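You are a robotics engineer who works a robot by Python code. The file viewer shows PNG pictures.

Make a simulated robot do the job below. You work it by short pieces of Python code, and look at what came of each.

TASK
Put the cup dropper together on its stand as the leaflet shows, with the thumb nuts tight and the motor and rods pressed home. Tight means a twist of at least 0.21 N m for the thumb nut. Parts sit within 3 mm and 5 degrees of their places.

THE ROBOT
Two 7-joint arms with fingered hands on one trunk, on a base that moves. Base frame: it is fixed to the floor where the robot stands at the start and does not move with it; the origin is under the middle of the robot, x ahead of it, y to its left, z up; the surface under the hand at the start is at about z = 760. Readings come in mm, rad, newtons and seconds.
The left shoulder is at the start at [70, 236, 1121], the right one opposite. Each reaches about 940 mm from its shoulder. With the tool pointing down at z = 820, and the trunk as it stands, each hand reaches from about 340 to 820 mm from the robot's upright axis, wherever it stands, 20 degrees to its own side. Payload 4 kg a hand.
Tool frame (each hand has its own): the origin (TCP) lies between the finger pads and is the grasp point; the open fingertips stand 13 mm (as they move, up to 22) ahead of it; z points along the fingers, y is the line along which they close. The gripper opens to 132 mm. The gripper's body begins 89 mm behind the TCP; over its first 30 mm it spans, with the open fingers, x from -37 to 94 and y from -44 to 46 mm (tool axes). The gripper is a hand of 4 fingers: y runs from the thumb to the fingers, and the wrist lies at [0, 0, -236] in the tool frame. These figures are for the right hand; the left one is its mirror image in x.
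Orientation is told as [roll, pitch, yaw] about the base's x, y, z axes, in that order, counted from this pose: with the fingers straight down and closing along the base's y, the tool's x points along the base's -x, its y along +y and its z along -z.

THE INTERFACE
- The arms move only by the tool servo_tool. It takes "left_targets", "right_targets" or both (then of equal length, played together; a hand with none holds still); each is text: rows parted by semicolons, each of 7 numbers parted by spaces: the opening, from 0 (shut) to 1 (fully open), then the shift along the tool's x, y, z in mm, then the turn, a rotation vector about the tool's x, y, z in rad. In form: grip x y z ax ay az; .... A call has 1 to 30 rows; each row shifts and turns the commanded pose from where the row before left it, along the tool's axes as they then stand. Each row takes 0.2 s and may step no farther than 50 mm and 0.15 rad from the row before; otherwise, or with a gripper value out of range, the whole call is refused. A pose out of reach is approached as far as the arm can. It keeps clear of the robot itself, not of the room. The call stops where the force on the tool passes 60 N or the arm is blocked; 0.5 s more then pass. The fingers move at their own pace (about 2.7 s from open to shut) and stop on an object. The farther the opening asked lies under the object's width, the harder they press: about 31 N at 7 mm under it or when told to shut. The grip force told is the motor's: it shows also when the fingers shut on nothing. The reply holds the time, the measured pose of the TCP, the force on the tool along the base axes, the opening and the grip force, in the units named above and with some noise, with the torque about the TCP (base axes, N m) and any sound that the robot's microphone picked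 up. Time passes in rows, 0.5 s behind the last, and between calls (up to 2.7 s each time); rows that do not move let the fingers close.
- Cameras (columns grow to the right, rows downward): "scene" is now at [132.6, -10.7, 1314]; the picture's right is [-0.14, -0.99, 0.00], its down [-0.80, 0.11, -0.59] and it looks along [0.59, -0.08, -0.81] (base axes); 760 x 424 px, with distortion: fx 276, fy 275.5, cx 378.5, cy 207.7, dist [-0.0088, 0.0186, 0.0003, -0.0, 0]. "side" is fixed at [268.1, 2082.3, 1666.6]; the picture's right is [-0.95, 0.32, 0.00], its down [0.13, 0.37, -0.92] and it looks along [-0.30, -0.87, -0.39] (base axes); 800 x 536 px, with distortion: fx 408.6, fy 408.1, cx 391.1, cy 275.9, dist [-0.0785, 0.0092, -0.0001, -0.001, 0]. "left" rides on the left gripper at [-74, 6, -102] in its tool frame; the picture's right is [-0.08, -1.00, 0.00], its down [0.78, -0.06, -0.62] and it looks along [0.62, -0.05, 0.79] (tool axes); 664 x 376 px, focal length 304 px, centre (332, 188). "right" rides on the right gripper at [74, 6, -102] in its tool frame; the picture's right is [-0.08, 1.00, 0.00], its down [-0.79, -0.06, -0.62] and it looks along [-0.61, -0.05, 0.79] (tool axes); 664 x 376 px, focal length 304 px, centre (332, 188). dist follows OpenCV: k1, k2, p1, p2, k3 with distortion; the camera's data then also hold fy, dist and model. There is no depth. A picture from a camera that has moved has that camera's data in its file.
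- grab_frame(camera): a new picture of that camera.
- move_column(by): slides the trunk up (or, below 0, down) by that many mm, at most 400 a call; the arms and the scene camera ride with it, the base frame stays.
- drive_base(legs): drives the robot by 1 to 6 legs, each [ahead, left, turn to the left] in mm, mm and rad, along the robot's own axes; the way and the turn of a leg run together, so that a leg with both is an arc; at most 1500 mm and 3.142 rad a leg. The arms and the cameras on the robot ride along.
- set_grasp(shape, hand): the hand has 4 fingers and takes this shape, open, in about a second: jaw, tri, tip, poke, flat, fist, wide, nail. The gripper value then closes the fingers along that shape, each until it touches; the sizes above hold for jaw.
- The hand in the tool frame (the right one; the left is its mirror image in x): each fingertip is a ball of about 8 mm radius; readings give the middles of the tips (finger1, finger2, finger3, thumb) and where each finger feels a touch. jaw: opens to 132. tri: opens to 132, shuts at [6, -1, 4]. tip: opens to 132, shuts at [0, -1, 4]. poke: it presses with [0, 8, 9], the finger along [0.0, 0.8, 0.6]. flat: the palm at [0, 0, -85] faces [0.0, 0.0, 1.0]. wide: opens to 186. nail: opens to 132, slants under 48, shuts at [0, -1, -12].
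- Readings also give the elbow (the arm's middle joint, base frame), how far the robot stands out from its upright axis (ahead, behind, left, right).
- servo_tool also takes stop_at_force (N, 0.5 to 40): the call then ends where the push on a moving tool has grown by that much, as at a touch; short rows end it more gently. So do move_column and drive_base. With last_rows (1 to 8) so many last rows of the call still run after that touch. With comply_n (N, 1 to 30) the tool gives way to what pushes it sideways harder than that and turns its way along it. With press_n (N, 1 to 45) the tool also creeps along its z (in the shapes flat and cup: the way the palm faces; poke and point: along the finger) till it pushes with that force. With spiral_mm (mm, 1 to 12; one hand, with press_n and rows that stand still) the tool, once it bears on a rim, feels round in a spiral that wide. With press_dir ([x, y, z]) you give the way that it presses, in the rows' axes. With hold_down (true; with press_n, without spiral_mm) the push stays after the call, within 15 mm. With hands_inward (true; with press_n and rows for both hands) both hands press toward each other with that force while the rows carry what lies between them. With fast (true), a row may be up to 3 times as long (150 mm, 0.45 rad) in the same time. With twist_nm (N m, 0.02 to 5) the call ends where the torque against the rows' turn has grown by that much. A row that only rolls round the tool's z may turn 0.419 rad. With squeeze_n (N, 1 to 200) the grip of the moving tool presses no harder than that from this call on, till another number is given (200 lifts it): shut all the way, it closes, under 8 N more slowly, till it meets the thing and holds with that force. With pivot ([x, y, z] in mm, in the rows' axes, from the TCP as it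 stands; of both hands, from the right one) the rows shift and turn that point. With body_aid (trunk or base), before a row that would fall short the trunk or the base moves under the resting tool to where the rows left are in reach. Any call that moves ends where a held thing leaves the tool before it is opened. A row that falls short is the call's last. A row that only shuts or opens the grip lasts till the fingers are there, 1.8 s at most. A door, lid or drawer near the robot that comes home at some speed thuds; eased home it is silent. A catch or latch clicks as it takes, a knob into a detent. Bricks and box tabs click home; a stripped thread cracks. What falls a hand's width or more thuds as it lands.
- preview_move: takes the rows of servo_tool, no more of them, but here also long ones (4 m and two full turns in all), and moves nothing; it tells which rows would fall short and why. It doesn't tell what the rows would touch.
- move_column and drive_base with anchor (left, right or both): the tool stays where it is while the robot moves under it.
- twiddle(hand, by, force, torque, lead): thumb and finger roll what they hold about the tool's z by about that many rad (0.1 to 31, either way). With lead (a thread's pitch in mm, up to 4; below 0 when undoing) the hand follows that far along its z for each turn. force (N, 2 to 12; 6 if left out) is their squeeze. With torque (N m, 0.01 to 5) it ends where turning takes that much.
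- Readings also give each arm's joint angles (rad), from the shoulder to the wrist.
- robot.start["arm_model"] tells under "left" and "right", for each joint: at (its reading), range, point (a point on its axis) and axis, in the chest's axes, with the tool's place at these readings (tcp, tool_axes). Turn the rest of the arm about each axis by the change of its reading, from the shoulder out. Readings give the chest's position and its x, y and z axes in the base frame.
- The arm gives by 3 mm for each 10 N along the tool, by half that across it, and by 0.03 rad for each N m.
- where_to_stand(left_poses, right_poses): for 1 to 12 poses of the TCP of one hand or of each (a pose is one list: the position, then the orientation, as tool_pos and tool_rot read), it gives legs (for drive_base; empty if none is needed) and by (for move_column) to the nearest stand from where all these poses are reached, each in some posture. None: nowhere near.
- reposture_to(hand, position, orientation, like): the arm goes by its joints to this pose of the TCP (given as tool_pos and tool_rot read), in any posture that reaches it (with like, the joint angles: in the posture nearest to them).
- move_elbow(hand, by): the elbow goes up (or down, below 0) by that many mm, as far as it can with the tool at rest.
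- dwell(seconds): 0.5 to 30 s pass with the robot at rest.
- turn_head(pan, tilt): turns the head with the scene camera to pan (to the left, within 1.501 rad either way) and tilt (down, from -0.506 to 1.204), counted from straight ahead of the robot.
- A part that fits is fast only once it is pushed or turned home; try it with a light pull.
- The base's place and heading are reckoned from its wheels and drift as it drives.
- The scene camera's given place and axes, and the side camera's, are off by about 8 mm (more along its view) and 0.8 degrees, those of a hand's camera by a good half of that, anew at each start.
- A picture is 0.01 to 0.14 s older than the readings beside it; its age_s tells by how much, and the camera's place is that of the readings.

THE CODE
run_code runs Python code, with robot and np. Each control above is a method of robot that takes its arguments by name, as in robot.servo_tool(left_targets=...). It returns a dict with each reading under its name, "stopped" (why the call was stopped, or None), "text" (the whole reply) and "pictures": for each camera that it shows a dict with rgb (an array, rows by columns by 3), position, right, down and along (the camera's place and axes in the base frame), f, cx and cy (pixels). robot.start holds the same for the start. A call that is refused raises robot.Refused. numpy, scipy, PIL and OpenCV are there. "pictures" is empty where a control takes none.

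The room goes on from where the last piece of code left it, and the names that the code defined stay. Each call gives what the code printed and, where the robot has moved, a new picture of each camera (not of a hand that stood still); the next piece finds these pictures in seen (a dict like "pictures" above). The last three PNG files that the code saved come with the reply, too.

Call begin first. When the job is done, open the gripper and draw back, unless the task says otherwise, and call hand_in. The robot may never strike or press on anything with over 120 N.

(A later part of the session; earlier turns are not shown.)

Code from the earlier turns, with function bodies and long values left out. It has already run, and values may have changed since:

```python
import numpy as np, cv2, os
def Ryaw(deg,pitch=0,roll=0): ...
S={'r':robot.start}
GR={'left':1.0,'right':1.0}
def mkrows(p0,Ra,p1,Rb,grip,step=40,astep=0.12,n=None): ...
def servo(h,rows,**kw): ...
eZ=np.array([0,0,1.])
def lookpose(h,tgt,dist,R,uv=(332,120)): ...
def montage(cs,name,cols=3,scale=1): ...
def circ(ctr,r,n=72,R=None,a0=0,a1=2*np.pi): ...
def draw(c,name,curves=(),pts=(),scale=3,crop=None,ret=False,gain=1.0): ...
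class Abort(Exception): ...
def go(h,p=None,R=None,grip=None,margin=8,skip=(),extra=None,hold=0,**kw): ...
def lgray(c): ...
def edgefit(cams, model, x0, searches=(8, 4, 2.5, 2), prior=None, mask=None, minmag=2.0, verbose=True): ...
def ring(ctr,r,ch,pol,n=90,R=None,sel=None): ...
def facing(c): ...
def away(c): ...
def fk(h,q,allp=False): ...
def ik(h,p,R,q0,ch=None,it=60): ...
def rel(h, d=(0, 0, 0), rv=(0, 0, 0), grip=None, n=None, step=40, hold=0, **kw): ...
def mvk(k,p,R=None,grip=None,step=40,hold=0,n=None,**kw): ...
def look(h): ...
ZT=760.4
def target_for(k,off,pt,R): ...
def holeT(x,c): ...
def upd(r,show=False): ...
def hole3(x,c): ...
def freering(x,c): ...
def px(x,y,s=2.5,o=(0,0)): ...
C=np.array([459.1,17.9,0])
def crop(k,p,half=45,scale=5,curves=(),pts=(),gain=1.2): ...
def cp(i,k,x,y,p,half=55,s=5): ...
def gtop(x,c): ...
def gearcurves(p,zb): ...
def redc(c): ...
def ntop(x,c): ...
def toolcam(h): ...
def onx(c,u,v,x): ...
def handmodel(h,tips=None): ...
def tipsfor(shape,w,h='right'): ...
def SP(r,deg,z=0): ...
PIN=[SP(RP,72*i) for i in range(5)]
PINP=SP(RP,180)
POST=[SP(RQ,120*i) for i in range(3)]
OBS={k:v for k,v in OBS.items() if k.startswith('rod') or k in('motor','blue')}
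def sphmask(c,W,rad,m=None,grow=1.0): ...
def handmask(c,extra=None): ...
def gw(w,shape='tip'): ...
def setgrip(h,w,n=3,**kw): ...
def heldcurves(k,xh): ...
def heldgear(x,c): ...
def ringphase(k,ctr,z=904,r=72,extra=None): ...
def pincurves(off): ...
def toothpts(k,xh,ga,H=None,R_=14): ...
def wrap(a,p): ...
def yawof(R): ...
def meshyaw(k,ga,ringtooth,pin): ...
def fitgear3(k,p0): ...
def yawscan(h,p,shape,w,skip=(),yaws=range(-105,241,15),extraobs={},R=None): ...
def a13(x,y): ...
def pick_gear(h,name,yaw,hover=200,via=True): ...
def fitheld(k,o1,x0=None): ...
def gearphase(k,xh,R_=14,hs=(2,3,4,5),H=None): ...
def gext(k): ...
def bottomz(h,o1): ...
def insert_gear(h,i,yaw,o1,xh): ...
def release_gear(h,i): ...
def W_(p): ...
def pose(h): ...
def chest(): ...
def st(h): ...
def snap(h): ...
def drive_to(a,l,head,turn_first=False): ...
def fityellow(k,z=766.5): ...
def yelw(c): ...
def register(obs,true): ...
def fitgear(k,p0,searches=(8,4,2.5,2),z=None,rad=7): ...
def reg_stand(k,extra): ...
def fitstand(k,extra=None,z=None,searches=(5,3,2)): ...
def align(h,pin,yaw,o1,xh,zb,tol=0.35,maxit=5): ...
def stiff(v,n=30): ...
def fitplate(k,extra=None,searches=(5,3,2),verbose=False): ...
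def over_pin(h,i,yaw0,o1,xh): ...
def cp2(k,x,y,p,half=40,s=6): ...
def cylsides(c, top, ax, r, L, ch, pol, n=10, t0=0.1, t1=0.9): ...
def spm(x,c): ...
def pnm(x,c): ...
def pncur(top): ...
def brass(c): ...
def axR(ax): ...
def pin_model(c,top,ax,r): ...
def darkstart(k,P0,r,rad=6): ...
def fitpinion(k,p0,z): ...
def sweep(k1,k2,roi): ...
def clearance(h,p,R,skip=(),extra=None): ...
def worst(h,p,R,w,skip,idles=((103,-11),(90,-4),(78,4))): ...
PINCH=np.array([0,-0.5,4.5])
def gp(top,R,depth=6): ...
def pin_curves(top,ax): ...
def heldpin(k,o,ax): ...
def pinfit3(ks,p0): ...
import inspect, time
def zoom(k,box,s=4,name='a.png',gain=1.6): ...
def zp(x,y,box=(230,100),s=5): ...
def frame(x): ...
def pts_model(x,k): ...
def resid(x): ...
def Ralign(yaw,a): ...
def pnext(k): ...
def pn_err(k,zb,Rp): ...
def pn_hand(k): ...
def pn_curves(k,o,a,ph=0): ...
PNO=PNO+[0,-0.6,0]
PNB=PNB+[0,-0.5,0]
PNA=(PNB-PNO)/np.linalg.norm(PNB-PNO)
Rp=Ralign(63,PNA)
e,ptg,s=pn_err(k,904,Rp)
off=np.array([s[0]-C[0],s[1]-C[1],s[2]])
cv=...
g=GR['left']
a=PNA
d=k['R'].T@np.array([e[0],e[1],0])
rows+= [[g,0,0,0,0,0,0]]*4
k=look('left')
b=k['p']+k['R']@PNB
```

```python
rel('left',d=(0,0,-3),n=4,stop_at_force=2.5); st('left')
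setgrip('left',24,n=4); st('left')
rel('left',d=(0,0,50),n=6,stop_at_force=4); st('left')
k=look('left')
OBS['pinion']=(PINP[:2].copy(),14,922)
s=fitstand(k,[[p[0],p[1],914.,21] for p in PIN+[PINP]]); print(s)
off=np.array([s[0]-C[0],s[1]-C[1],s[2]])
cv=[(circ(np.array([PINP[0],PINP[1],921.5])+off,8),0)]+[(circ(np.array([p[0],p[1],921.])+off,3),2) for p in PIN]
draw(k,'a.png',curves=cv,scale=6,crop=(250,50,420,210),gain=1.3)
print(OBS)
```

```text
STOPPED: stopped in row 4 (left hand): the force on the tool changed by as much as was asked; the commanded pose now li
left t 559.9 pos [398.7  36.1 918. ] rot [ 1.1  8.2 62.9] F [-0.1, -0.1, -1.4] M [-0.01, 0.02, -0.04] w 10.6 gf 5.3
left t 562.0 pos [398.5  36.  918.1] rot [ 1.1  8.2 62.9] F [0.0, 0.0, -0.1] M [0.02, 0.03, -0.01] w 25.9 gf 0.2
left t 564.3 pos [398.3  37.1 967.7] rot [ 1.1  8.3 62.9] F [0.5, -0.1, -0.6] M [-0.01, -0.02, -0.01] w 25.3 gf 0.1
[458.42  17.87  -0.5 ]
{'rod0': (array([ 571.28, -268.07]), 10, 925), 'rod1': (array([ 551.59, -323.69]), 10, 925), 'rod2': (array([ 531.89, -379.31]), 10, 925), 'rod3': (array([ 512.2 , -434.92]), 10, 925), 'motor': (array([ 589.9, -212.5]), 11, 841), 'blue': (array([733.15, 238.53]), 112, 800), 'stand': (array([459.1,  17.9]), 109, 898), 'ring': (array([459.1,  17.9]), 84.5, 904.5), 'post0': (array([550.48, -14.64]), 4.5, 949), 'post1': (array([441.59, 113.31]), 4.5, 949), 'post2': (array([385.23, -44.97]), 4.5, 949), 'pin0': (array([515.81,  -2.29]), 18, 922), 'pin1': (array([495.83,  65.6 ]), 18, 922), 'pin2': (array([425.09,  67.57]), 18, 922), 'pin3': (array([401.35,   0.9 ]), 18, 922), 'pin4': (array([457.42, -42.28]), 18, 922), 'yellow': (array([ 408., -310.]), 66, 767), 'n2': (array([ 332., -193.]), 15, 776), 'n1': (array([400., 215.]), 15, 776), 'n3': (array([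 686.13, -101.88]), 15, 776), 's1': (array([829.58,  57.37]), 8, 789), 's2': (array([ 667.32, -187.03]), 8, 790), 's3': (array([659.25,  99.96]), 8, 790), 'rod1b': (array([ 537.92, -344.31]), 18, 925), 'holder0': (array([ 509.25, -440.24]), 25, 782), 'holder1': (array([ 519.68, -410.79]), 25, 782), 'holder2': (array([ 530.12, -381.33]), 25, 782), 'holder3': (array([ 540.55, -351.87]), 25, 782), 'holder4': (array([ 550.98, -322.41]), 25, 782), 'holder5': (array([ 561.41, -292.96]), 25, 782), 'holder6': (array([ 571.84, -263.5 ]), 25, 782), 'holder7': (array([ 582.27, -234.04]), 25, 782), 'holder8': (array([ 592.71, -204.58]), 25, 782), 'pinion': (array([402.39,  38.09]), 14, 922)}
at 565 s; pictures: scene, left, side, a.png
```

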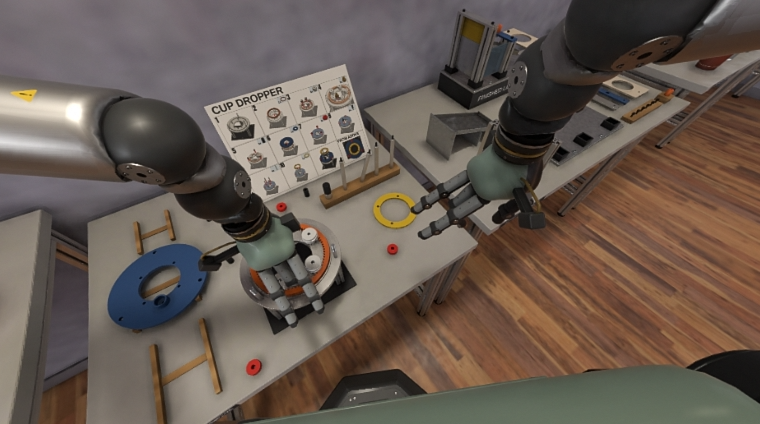

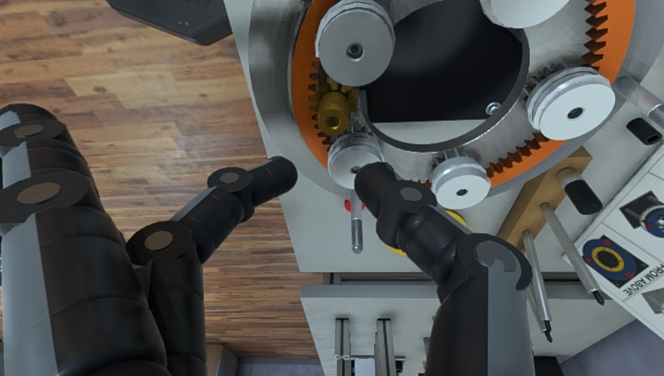

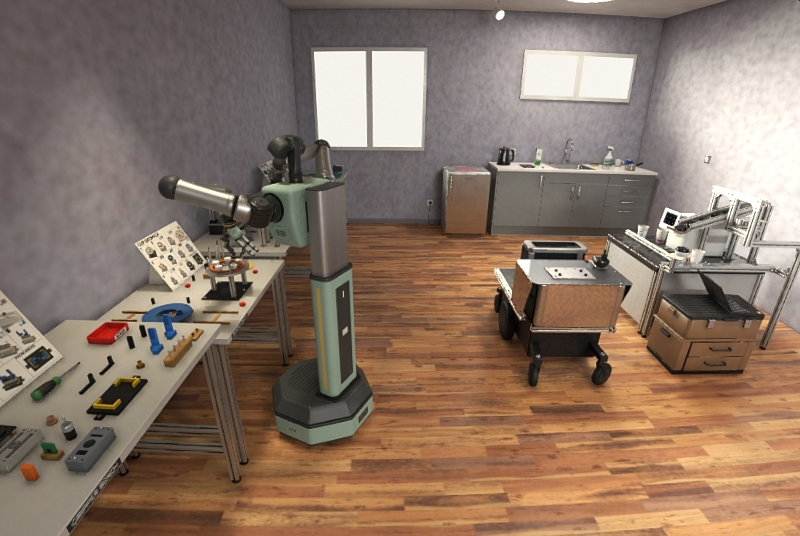

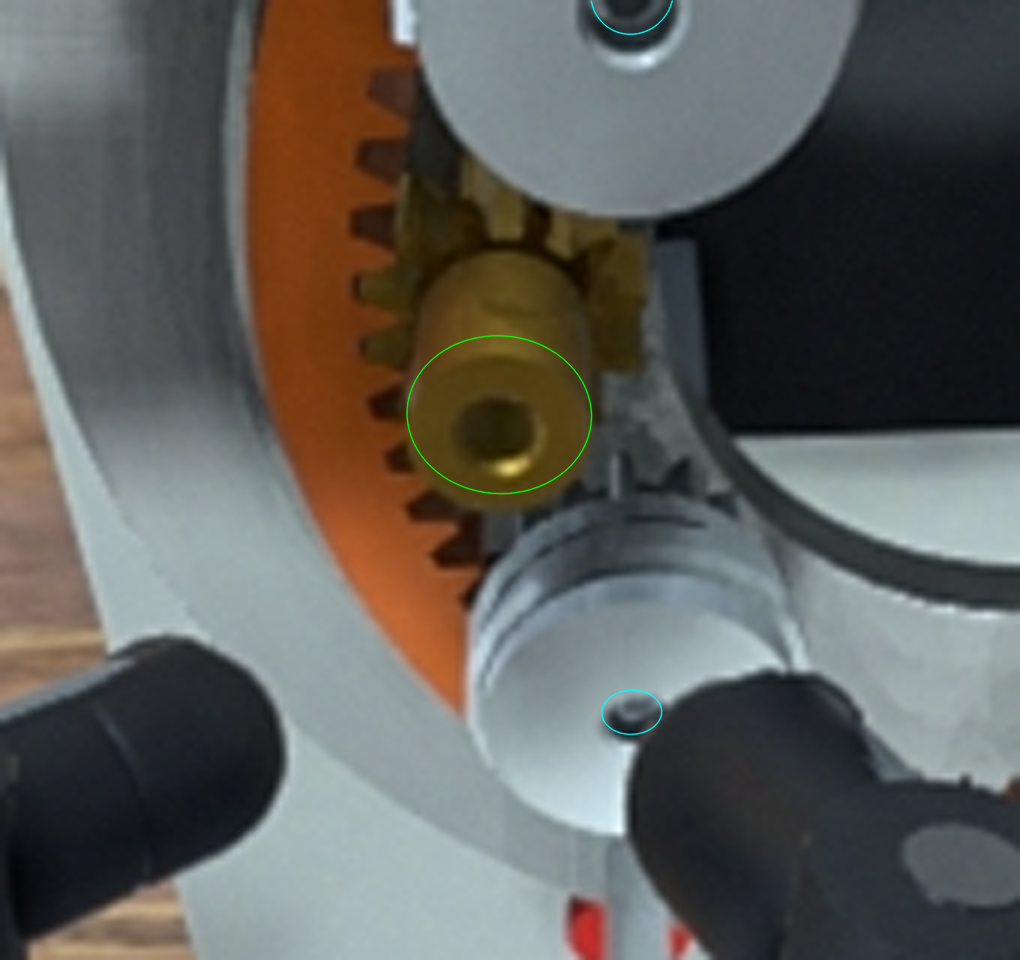

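```python
import dis,io
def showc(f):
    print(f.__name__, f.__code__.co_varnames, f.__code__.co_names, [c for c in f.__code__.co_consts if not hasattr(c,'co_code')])
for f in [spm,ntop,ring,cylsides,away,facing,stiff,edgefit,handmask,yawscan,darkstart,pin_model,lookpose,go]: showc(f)
dis.dis(spm)
```

```text
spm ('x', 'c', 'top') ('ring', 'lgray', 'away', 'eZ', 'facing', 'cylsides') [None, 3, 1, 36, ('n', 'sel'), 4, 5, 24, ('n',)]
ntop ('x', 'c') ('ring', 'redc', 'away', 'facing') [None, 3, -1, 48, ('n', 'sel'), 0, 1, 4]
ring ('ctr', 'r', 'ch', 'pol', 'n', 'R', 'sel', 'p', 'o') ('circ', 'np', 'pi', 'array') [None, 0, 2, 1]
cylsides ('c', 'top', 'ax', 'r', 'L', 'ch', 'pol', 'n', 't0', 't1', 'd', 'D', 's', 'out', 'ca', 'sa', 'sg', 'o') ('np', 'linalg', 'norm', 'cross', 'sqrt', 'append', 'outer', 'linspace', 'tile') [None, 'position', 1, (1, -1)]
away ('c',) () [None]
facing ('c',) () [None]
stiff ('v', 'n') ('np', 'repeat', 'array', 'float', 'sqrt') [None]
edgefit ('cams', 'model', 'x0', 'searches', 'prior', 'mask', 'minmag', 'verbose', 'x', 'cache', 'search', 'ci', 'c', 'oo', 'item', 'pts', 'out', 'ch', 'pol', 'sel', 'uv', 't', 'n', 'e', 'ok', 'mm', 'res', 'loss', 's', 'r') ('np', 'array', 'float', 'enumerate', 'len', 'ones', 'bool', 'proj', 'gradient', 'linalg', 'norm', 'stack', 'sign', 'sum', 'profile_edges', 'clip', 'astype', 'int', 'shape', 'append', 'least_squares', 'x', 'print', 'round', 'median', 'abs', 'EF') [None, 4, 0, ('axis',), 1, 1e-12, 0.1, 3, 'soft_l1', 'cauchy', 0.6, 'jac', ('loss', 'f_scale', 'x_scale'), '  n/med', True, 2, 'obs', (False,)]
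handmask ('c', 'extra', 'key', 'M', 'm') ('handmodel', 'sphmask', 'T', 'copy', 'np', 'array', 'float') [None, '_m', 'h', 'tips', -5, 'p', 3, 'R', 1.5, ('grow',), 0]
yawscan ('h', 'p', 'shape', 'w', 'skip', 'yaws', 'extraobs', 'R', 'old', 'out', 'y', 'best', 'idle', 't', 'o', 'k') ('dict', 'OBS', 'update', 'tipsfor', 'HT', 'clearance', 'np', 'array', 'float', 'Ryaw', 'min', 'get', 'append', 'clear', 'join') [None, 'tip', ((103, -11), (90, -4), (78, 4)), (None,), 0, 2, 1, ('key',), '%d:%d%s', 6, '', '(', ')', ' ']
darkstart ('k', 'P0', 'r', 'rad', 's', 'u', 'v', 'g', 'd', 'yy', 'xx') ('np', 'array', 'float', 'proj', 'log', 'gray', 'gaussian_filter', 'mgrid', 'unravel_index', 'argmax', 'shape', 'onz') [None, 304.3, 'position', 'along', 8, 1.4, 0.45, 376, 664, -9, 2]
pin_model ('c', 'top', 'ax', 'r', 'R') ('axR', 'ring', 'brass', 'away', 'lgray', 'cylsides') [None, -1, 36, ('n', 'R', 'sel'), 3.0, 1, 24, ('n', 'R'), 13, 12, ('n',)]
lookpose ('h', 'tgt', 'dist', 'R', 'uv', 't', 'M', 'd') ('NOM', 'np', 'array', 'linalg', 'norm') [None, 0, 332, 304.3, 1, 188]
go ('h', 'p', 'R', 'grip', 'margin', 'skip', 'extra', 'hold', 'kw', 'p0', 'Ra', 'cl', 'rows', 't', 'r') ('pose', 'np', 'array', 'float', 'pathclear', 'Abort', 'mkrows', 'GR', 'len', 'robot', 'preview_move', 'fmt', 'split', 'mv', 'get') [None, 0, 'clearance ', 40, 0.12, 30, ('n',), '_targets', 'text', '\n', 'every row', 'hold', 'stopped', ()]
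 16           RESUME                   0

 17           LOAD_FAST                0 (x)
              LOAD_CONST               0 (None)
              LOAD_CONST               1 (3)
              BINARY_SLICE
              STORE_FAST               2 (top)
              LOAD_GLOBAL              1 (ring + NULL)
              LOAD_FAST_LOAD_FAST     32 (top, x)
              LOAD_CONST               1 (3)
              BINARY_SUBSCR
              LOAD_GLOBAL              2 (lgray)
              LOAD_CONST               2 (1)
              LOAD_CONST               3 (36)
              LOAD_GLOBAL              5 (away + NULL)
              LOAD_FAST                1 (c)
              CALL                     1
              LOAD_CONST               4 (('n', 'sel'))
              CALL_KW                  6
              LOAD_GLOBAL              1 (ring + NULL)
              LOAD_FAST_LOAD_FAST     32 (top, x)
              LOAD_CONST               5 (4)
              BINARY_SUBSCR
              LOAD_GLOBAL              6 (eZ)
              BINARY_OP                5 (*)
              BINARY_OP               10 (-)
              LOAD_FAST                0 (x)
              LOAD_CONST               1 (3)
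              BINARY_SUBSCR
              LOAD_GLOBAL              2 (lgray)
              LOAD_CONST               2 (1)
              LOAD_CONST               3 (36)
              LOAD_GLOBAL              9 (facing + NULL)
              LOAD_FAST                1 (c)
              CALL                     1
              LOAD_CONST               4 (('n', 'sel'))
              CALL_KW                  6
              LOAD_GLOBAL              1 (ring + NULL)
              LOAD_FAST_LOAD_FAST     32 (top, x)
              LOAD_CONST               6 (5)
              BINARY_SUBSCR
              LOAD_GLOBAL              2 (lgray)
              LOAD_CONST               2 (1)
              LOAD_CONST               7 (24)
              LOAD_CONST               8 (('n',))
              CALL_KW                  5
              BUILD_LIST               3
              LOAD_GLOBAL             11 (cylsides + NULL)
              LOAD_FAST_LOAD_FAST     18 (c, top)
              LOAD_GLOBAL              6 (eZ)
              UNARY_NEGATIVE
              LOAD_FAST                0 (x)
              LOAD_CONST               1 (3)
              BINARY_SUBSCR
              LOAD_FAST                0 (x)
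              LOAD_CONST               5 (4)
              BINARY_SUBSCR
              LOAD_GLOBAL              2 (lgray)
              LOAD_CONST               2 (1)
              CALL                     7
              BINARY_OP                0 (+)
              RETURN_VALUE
at 565 s; pictures: none, as the robot has not moved
```

```python
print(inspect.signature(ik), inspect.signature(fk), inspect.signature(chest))
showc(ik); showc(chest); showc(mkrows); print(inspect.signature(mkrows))
for nm in ('s3','s1','s2'):
    xy=OBS[nm][0]
    for h in ('left','right'):
        print(nm,h,yawscan(h,np.array([xy[0],xy[1],786.5]),'tip',28,skip=(nm,)))
for i in range(3):
    for h in ('left','right'):
        print('post',i,h,yawscan(h,np.array([POST[i][0],POST[i][1],920.]),'tip',26,skip=('post%d'%i,)))
```

```text
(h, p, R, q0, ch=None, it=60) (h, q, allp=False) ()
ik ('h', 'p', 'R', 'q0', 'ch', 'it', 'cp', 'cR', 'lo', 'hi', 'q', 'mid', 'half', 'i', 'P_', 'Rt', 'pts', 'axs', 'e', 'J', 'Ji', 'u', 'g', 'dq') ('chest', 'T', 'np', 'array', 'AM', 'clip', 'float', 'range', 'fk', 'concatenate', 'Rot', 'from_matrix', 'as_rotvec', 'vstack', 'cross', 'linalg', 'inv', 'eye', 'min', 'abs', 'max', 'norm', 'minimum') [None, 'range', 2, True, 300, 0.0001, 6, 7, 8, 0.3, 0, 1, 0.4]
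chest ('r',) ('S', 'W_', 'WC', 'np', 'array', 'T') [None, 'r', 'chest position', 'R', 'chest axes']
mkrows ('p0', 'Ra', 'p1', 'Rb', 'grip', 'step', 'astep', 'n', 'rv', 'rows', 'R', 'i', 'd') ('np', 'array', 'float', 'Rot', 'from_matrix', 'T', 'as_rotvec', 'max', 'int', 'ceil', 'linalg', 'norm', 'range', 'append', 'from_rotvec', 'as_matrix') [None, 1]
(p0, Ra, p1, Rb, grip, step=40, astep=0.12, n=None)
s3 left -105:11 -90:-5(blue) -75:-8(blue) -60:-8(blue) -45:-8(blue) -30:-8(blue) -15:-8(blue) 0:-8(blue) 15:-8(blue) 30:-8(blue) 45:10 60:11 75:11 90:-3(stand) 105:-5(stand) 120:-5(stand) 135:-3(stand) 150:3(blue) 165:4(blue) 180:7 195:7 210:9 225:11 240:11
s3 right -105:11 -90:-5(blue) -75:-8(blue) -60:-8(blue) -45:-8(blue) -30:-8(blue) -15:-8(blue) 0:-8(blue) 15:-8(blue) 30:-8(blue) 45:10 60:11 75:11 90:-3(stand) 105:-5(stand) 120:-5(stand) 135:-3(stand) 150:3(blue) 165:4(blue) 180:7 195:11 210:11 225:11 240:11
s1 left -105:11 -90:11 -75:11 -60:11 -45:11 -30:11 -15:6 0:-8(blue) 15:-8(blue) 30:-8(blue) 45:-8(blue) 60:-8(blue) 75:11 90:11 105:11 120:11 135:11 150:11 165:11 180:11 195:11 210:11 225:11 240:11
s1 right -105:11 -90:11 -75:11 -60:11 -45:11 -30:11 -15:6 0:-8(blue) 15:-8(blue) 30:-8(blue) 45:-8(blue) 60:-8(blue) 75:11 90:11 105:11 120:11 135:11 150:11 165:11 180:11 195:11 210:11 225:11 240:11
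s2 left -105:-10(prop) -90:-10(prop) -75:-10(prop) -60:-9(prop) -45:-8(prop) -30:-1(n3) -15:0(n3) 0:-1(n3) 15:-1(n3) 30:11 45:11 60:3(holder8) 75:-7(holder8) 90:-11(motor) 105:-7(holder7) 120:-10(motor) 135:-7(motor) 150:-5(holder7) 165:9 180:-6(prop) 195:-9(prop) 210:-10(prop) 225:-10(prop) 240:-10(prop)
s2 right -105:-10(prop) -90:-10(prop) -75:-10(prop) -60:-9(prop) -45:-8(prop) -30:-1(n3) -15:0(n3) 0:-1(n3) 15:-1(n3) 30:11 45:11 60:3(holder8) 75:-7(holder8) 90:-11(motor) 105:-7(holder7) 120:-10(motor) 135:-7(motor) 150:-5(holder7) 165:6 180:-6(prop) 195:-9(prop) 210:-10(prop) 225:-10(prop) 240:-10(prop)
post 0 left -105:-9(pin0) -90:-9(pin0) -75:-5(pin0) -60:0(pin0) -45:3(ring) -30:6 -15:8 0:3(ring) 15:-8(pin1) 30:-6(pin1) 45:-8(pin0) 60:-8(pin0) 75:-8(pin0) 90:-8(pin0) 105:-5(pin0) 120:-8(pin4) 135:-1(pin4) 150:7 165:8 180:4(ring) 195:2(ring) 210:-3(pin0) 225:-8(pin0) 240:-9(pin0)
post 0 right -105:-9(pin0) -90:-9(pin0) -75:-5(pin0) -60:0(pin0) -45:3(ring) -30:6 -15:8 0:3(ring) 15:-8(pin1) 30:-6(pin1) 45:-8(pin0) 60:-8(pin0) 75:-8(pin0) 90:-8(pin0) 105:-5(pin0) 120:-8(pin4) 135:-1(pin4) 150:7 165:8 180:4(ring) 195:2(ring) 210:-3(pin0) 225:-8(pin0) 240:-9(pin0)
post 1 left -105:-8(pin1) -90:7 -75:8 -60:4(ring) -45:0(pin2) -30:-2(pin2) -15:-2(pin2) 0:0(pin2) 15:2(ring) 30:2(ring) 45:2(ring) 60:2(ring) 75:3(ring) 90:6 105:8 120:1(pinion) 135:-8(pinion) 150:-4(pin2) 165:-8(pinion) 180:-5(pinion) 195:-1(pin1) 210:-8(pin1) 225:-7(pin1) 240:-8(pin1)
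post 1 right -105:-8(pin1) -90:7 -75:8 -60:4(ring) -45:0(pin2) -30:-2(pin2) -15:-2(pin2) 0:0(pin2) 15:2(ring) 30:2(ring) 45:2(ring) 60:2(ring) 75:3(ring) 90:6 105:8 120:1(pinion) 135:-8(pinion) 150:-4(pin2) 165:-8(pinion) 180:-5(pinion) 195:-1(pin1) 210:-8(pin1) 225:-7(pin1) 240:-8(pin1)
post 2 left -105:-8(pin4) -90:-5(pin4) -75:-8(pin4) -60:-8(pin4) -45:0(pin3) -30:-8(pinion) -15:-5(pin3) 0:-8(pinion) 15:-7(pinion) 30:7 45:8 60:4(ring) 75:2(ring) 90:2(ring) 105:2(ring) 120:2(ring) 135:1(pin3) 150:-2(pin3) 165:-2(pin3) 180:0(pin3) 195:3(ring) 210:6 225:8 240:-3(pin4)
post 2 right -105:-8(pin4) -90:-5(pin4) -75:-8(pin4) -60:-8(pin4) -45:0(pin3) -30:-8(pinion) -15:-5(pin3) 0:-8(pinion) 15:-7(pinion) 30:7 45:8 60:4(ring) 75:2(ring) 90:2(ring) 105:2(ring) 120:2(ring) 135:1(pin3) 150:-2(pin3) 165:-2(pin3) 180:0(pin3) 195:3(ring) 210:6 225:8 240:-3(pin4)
at 565 s; pictures: none, as the robot has not moved
```

```python
def cylm(top,ax,c,r,H,ch,pol):
    ax=np.array(ax,float); ax/=np.linalg.norm(ax); R=axR(ax)
    return [ring(top,r,ch,pol,36,R=R,sel=away(c)), ring(top-H*ax,r,ch,pol,36,R=R,sel=facing(c))]+cylsides(c,top,-ax,r,H,ch,pol)
def cylcurves(top,ax,r,H,rb=None):
    ax=np.array(ax,float); ax/=np.linalg.norm(ax); R=axR(ax)
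    cv=[(circ(top,r,R=R),0),(circ(top-H*ax,r,R=R),1)]
    if rb: cv.append((circ(top,rb,R=R),2))
    return cv
SPR,SPH=8.0,28.5
def fitsp(k,xy,z=None,searches=(10,5,3,2),free=False):
    z=ZT+SPH if z is None else z
    if free:
        x=edgefit([k],lambda x,c:cylm(x[:3],eZ,c,x[3],x[4],lgray,1),[xy[0],xy[1],z,SPR,SPH],searches,prior=lambda x:stiff([(x[3]-SPR)/0.3,(x[4]-SPH)/2,(x[2]-x[4]-ZT)/1.0],3),mask=handmask,verbose=False)
        return x
    x=edgefit([k],lambda x,c:cylm(np.array([x[0],x[1],z]),eZ,c,SPR,SPH,lgray,1),[xy[0],xy[1]],searches,mask=handmask,verbose=False)
    return np.array([x[0],x[1],z])
h='left'
go(h,np.array([430,70,1020.]),Ryaw(62),grip=gw(30))
xy=OBS['s3'][0]
go(h,np.array([xy[0],xy[1],1010.]),Ryaw(60)); 
go(h,np.array([xy[0],xy[1],835.]),Ryaw(60),hold=1); st(h)
k=look(h); p=fitsp(k,xy); print(p, fitsp(k,p,free=True))
draw(k,'a.png',curves=cylcurves(p,eZ,SPR,SPH,4.5),scale=6,crop=(250,30,420,210),gain=1.5)
```

```text
left t 569.8 pos [661.  101.1 833.4] rot [-0.1 -0.1 60. ] F [0.6, 0.0, 0.2] M [-0.02, 0.0, -0.02] w 31.2 gf 0.0
[657.7  100.18 788.9 ] [657.69 100.42 789.09   7.58  28.76]
at 570 s; pictures: scene, left, side, a.png
```

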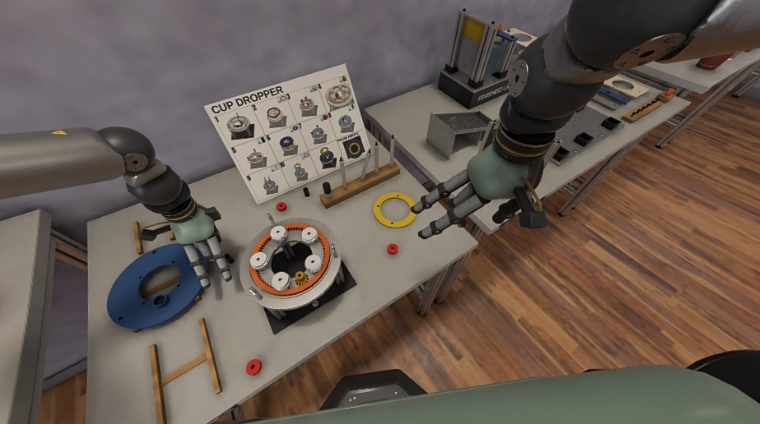

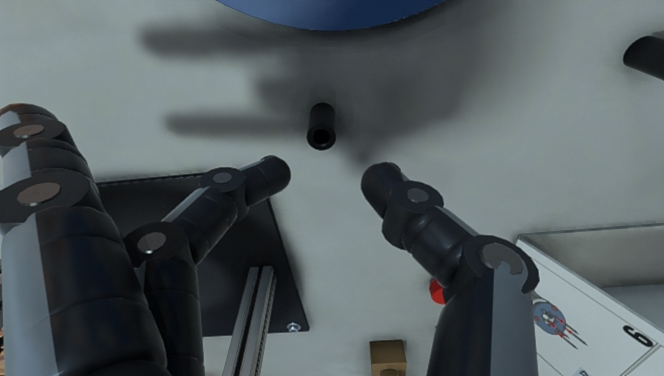

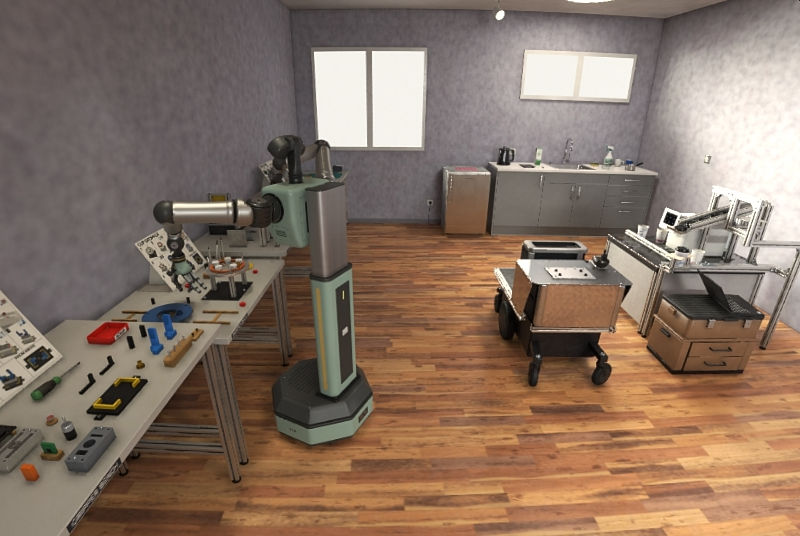

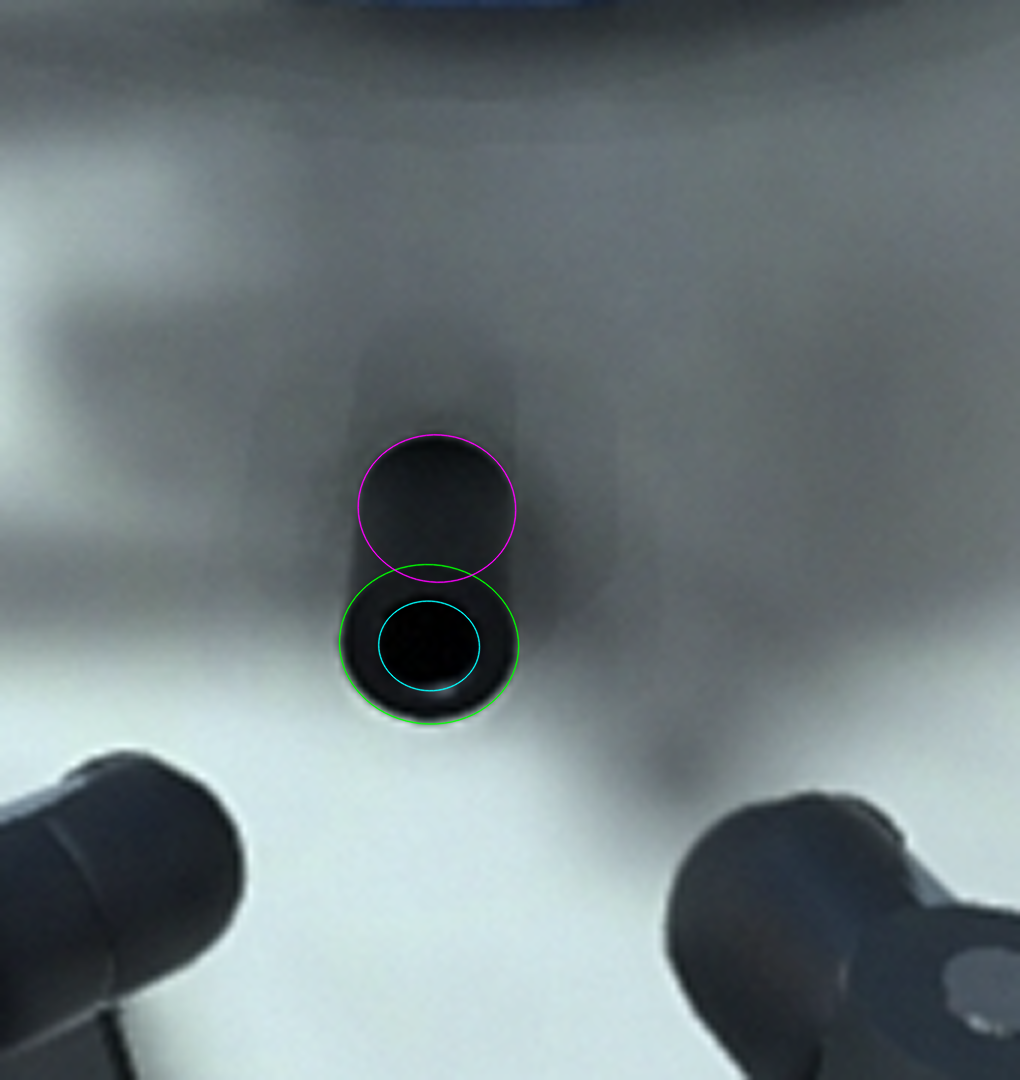

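```python
SPR=7.7
def straddle(h,k,p,R,fit,depth=7,tol=0.45,maxit=4,step=8):
    for it in range(maxit+1):
        tgt=p-depth*eZ-R@PINCH
        e=R.T@(tgt-k['p'])
        print('  err tool',np.round(e,2),'p',np.round(p,2))
        if it>0 and abs(e[0])<tol and abs(e[1])<0.8 and abs(e[2])<1.2: break
        if it==maxit: break
        mvk(k,tgt,R,step=step,hold=1,stop_at_force=4)
        if S['r']['stopped']: raise Abort('touch')
        k=look(h); p=fit(k,p)
    return k,p
R=Ryaw(60)
mvk(k,p+[0,0,14],R,step=10,hold=1,stop_at_force=4); k=look(h); p=fitsp(k,p)
k,p=straddle(h,k,p,R,lambda k,p:fitsp(k,p,searches=(6,3,2)))
print(fitsp(k,p,free=True))
draw(k,'a.png',curves=cylcurves(p,eZ,SPR,SPH,4.5),pts=[k['p']+k['R']@np.array(t) for t in k['tips'][[1,3]]]+[p-7*eZ],scale=6,crop=(250,100,420,230),gain=1.5)
```

```text
err tool [-1.04 -0.75 16.42] p [657.02  99.36 788.9 ]
  err tool [-0.45 -0.67 -0.18] p [658.32 100.36 788.9 ]
  err tool [-0.05 -0.53 -0.46] p [658.35 101.03 788.9 ]
[658.34 101.21 789.27   7.51  28.94]
at 576 s; pictures: scene, left, side, a.png
```

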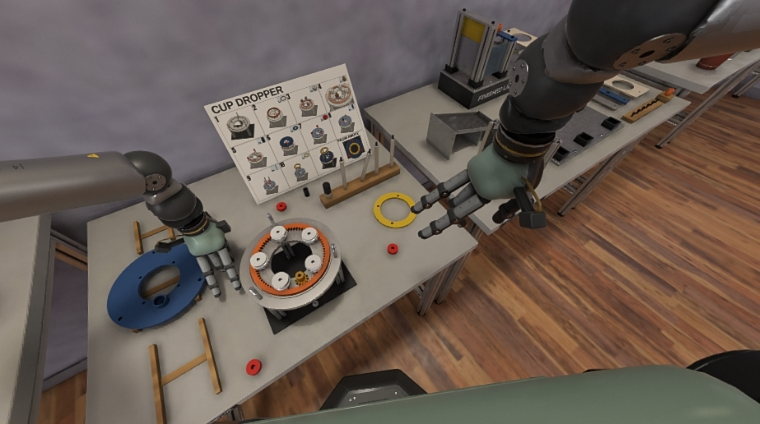

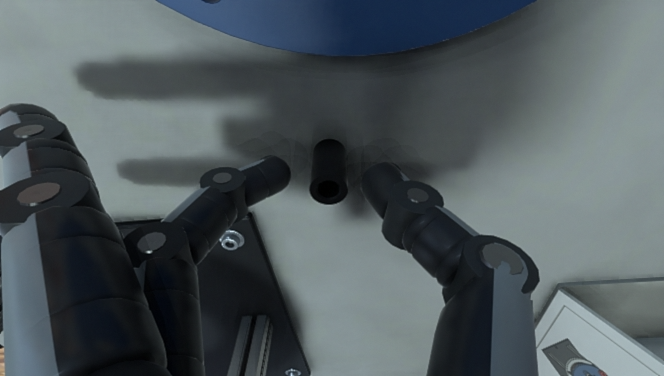

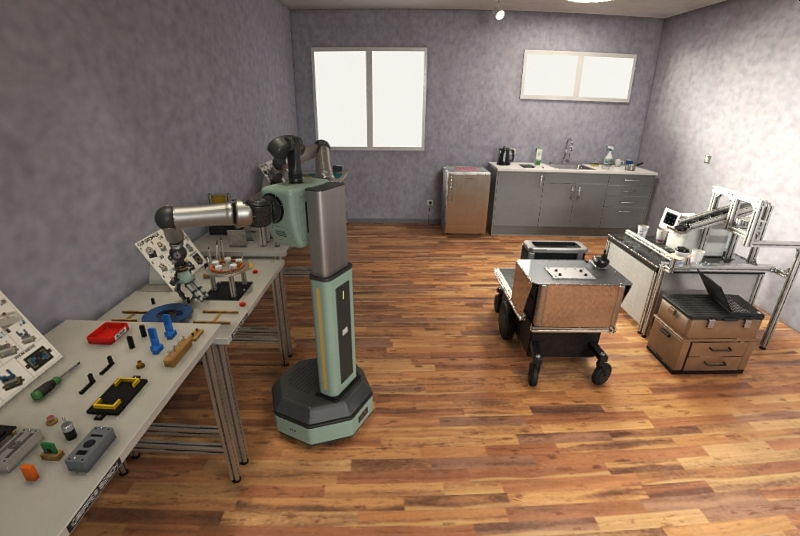

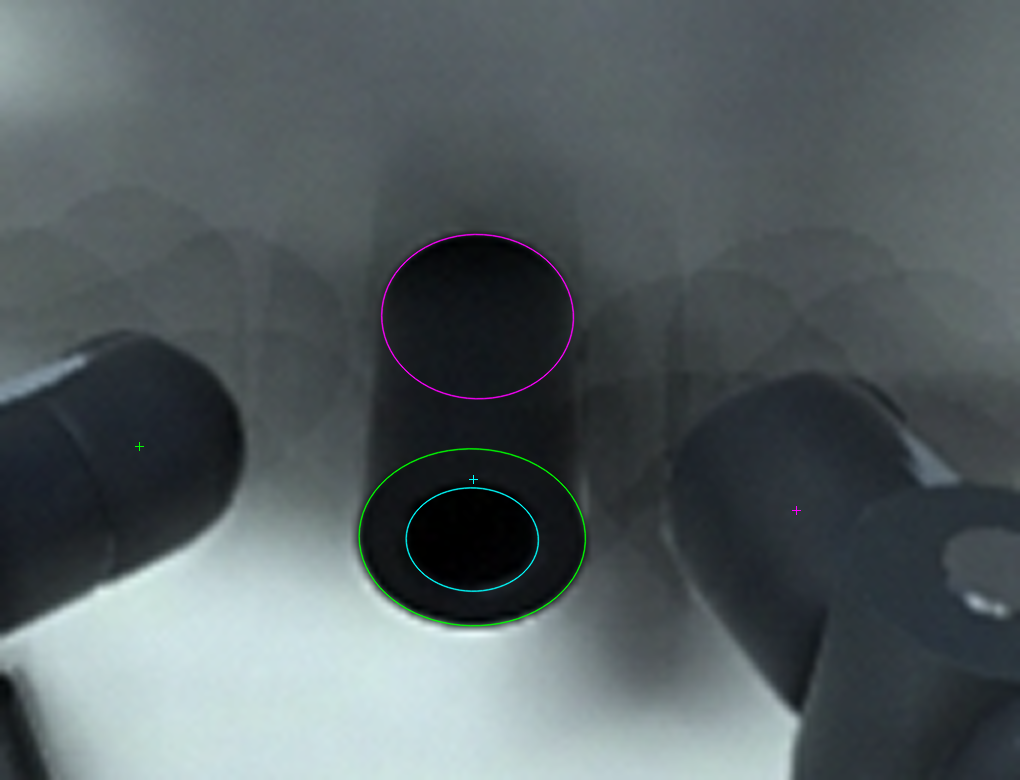

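```python
def heldcyl(k,o,r,H,ch=lgray,pol=1,a0=(0,0),sz=0.3,st_=0.05,searches=(5,3,2)):
    def geo(x):
        ad=np.array([x[3],x[4],1.]); ad/=np.linalg.norm(ad)
        return k['p']+k['R']@x[:3], -(k['R']@ad)
    def mod(x,c):
        t,a=geo(x); return cylm(t,a,c,r,H,ch,pol)
    x=edgefit([k],mod,[o[0],o[1],o[2],a0[0],a0[1]],searches,prior=lambda x:np.array([(x[2]-o[2])/sz,(x[3]-a0[0])/st_,(x[4]-a0[1])/st_]),mask=handmask,verbose=False)
    ad=np.array([x[3],x[4],1.]); ad/=np.linalg.norm(ad)
    return x[:3].copy(),ad
def pinch(h,w1,n=4):
    setgrip(h,w1,n=3,squeeze_n=n); setgrip(h,0,n=5,squeeze_n=n); st(h)
    t=S['r'].get(h+'_touch'); print('touch',t)
    if S['r'][h+'_gripper_width']<4 or t is None or t[1] is None or t[3] is None: raise Abort('no hold')
o0=k['R'].T@(p-k['p'])
pinch(h,20)
rel(h,d=(0,0,25),n=4,hold=1,squeeze_n=5); st(h)
k=look(h); o,a=heldcyl(k,o0,SPR,SPH); print(o0,o,a)
draw(k,'a.png',curves=cylcurves(k['p']+k['R']@o,-k['R']@a,SPR,SPH,4.5),scale=6,crop=(250,100,420,230),gain=1.8)
```

```text
left t 578.6 pos [656.1 101.3 786.5] rot [ 0.2  0.2 60.2] F [-0.2, 0.1, 0.0] M [-0.01, 0.04, -0.01] w 10.0 gf 4.1
touch [None, [-0.3, 8.0, 4.4], None, [-0.4, -7.7, 3.7]]
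left t 580.0 pos [657.3 101.2 810.3] rot [ 0.2  0.2 60.2] F [-1.3, -0.7, 0.1] M [-0.01, 0.01, 0.04] w 10.2 gf 4.8
[-0.04 -1.02 -2.97] [ 0.14  0.31 -2.96] [-0.   -0.04  1.  ]
at 581 s; pictures: scene, left, side, a.png
```

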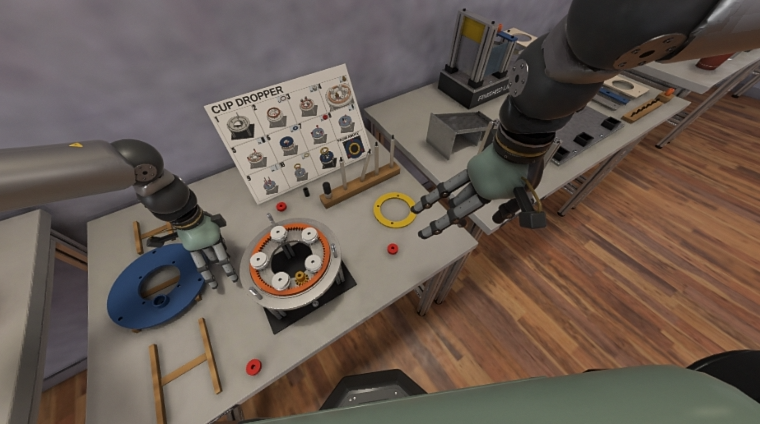

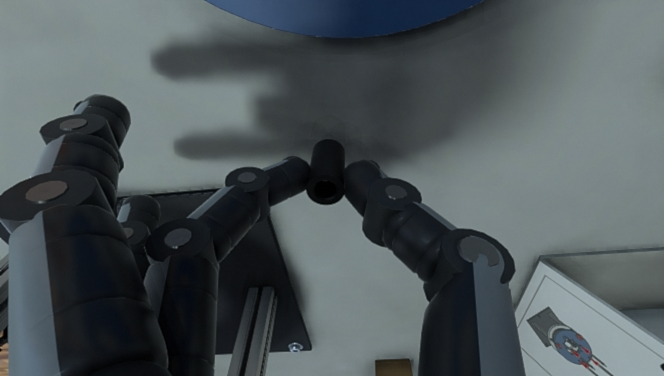

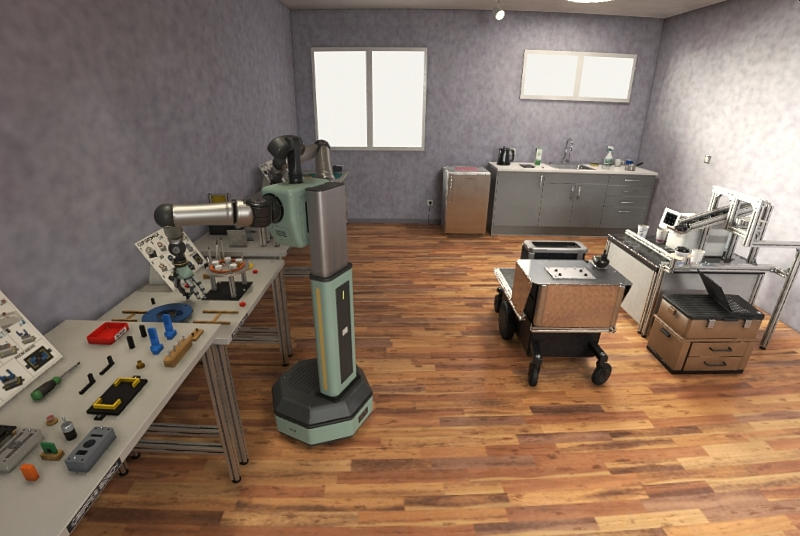

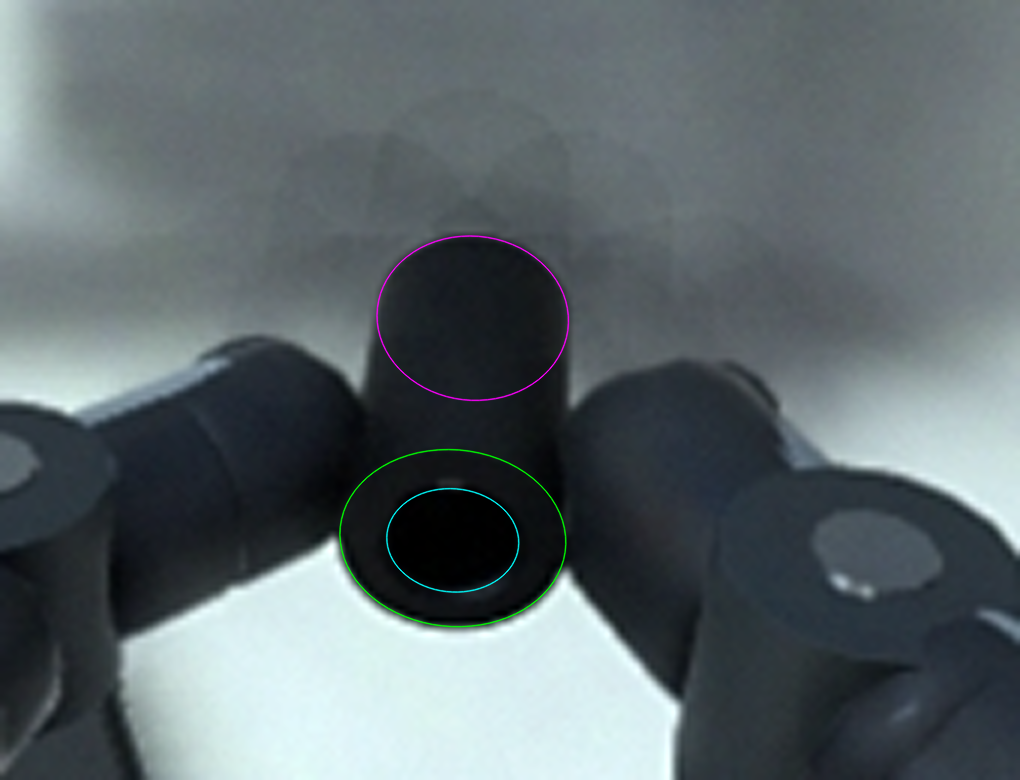

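```python
OBS.pop('s3',None)
p,R=pose(h)
go(h,np.array([p[0],p[1],1020.]),R)
Rp=Ralign(160,a); B=o+a*SPH
go(h,np.array([POST[0][0],POST[0][1],1020.]),Rp)
go(h,np.array([POST[0][0],POST[0][1],975.])-Rp@B,Rp,hold=1); st(h)
k=look(h); o,a=heldcyl(k,o,SPR,SPH,a0=a[:2]); B=o+a*SPH; print(o,a)
def heldext(k,o,a,r,H): return [[*(k['p']+k['R']@(o+a*t)),r+4] for t in (0,H/2,H)]
def gearext(): return [[p[0],p[1],914.,21] for p in PIN+[PINP]]
s=fitstand(k,heldext(k,o,a,SPR,SPH)+gearext()); print(s)
off=np.array([s[0]-C[0],s[1]-C[1],s[2]])
P=POST[0]+off
cv=[(circ(P+[0,0,z],4),2) for z in (894,920,945)]+[(circ(np.array([C[0],C[1],894.])+off,108),1),(circ(np.array([C[0],C[1],894.])+off,46),1)]
draw(k,'a.png',curves=cylcurves(k['p']+k['R']@o,-k['R']@a,SPR,SPH,4.5)+cv,scale=6,crop=(250,50,420,220),gain=1.4)
```

```text
left t 587.1 pos [ 550.7  -12.1 1002.5] rot [  2.    0.1 160.3] F [-0.5, -1.0, -0.3] M [-0.01, 0.0, 0.0] w 10.2 gf 4.5
[ 0.27  0.3  -2.94] [ 0.   -0.04  1.  ]
[457.3   18.49  -0.11]
at 588 s; pictures: scene, left, side, a.png
```

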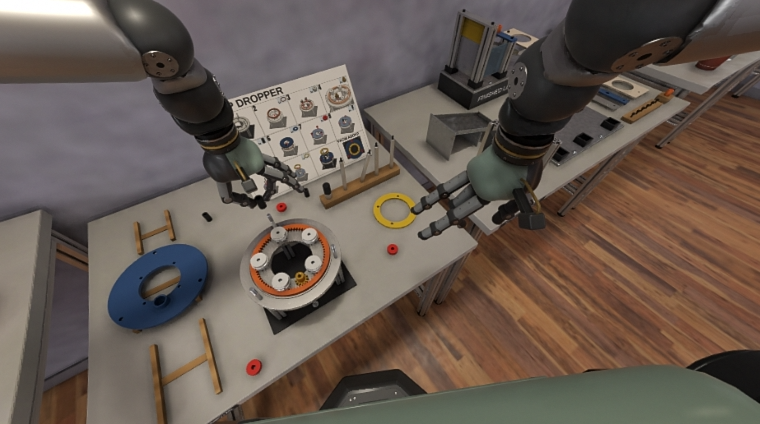

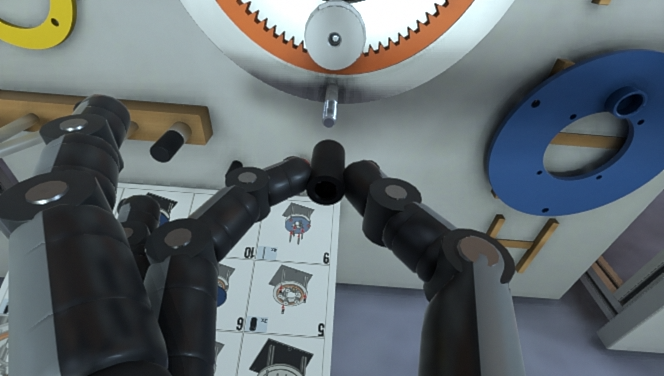

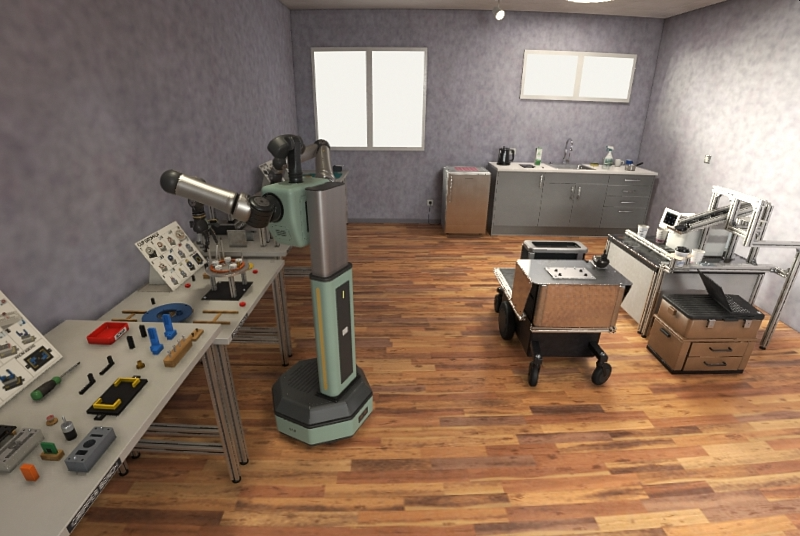

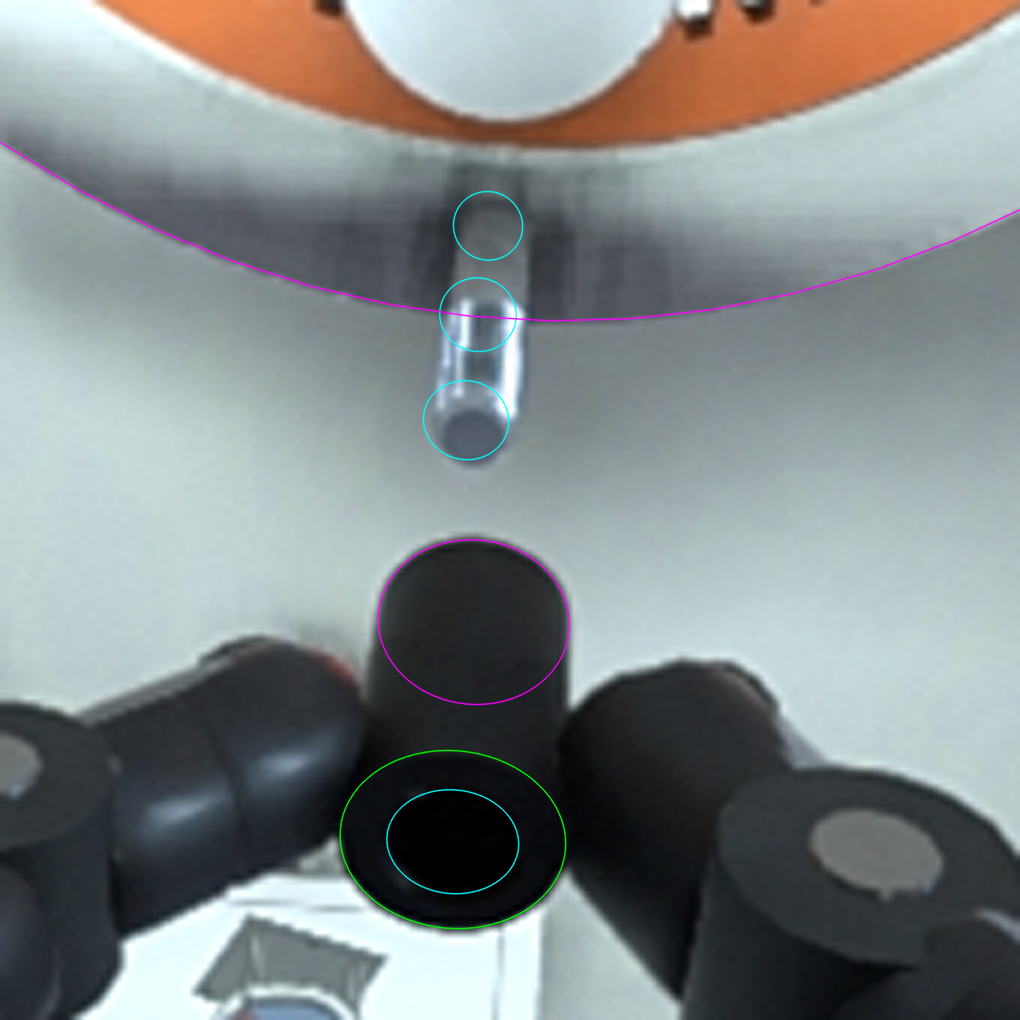

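```python
PTZ=948.8
def fitpost(k,P,extra=None,z=None,searches=(3,2,1.5)):
    z=PTZ if z is None else z
    x=edgefit([k],lambda x,c:[ring(np.array([x[0],x[1],z]),2.95,lgray,1,36)],[P[0],P[1]],searches,mask=(lambda c:handmask(c,extra)),verbose=False)
    return np.array([x[0],x[1],z])
Pt=fitpost(k,P); print(Pt,P,k['R'].T@(Pt-P))
cv=[(circ(Pt,3),2)]
c1=crop(k,Pt,half=25,scale=10,curves=cv)
mvk(k,Pt+[0,0,16]-Rp@B,Rp,step=5,hold=1,stop_at_force=3)
k=look(h); o,a=heldcyl(k,o,SPR,SPH,a0=a[:2]); B=o+a*SPH
s=fitstand(k,heldext(k,o,a,SPR,SPH)+gearext()); off=np.array([s[0]-C[0],s[1]-C[1],s[2]])
Pt2=fitpost(k,Pt); print(Pt2,POST[0]+off,k['R'].T@(Pt2-POST[0]-off)); print('err',Pt2-(k['p']+k['R']@B))
c2=crop(k,Pt2,half=25,scale=10,curves=[(circ(Pt2,3),2)])
montage([c1,c2],'a.png',cols=2)
```

```text
[548.67 -13.16 948.8 ] [548.68 -14.05  -0.11] [   2.66   33.33 -948.32]
[548.76 -13.22 948.8 ] [548.56 -14.14  -0.2 ] [   3.03   32.46 -948.44]
err [  0.73  -0.36 -14.73]
at 589 s; pictures: scene, left, side, a.png
```

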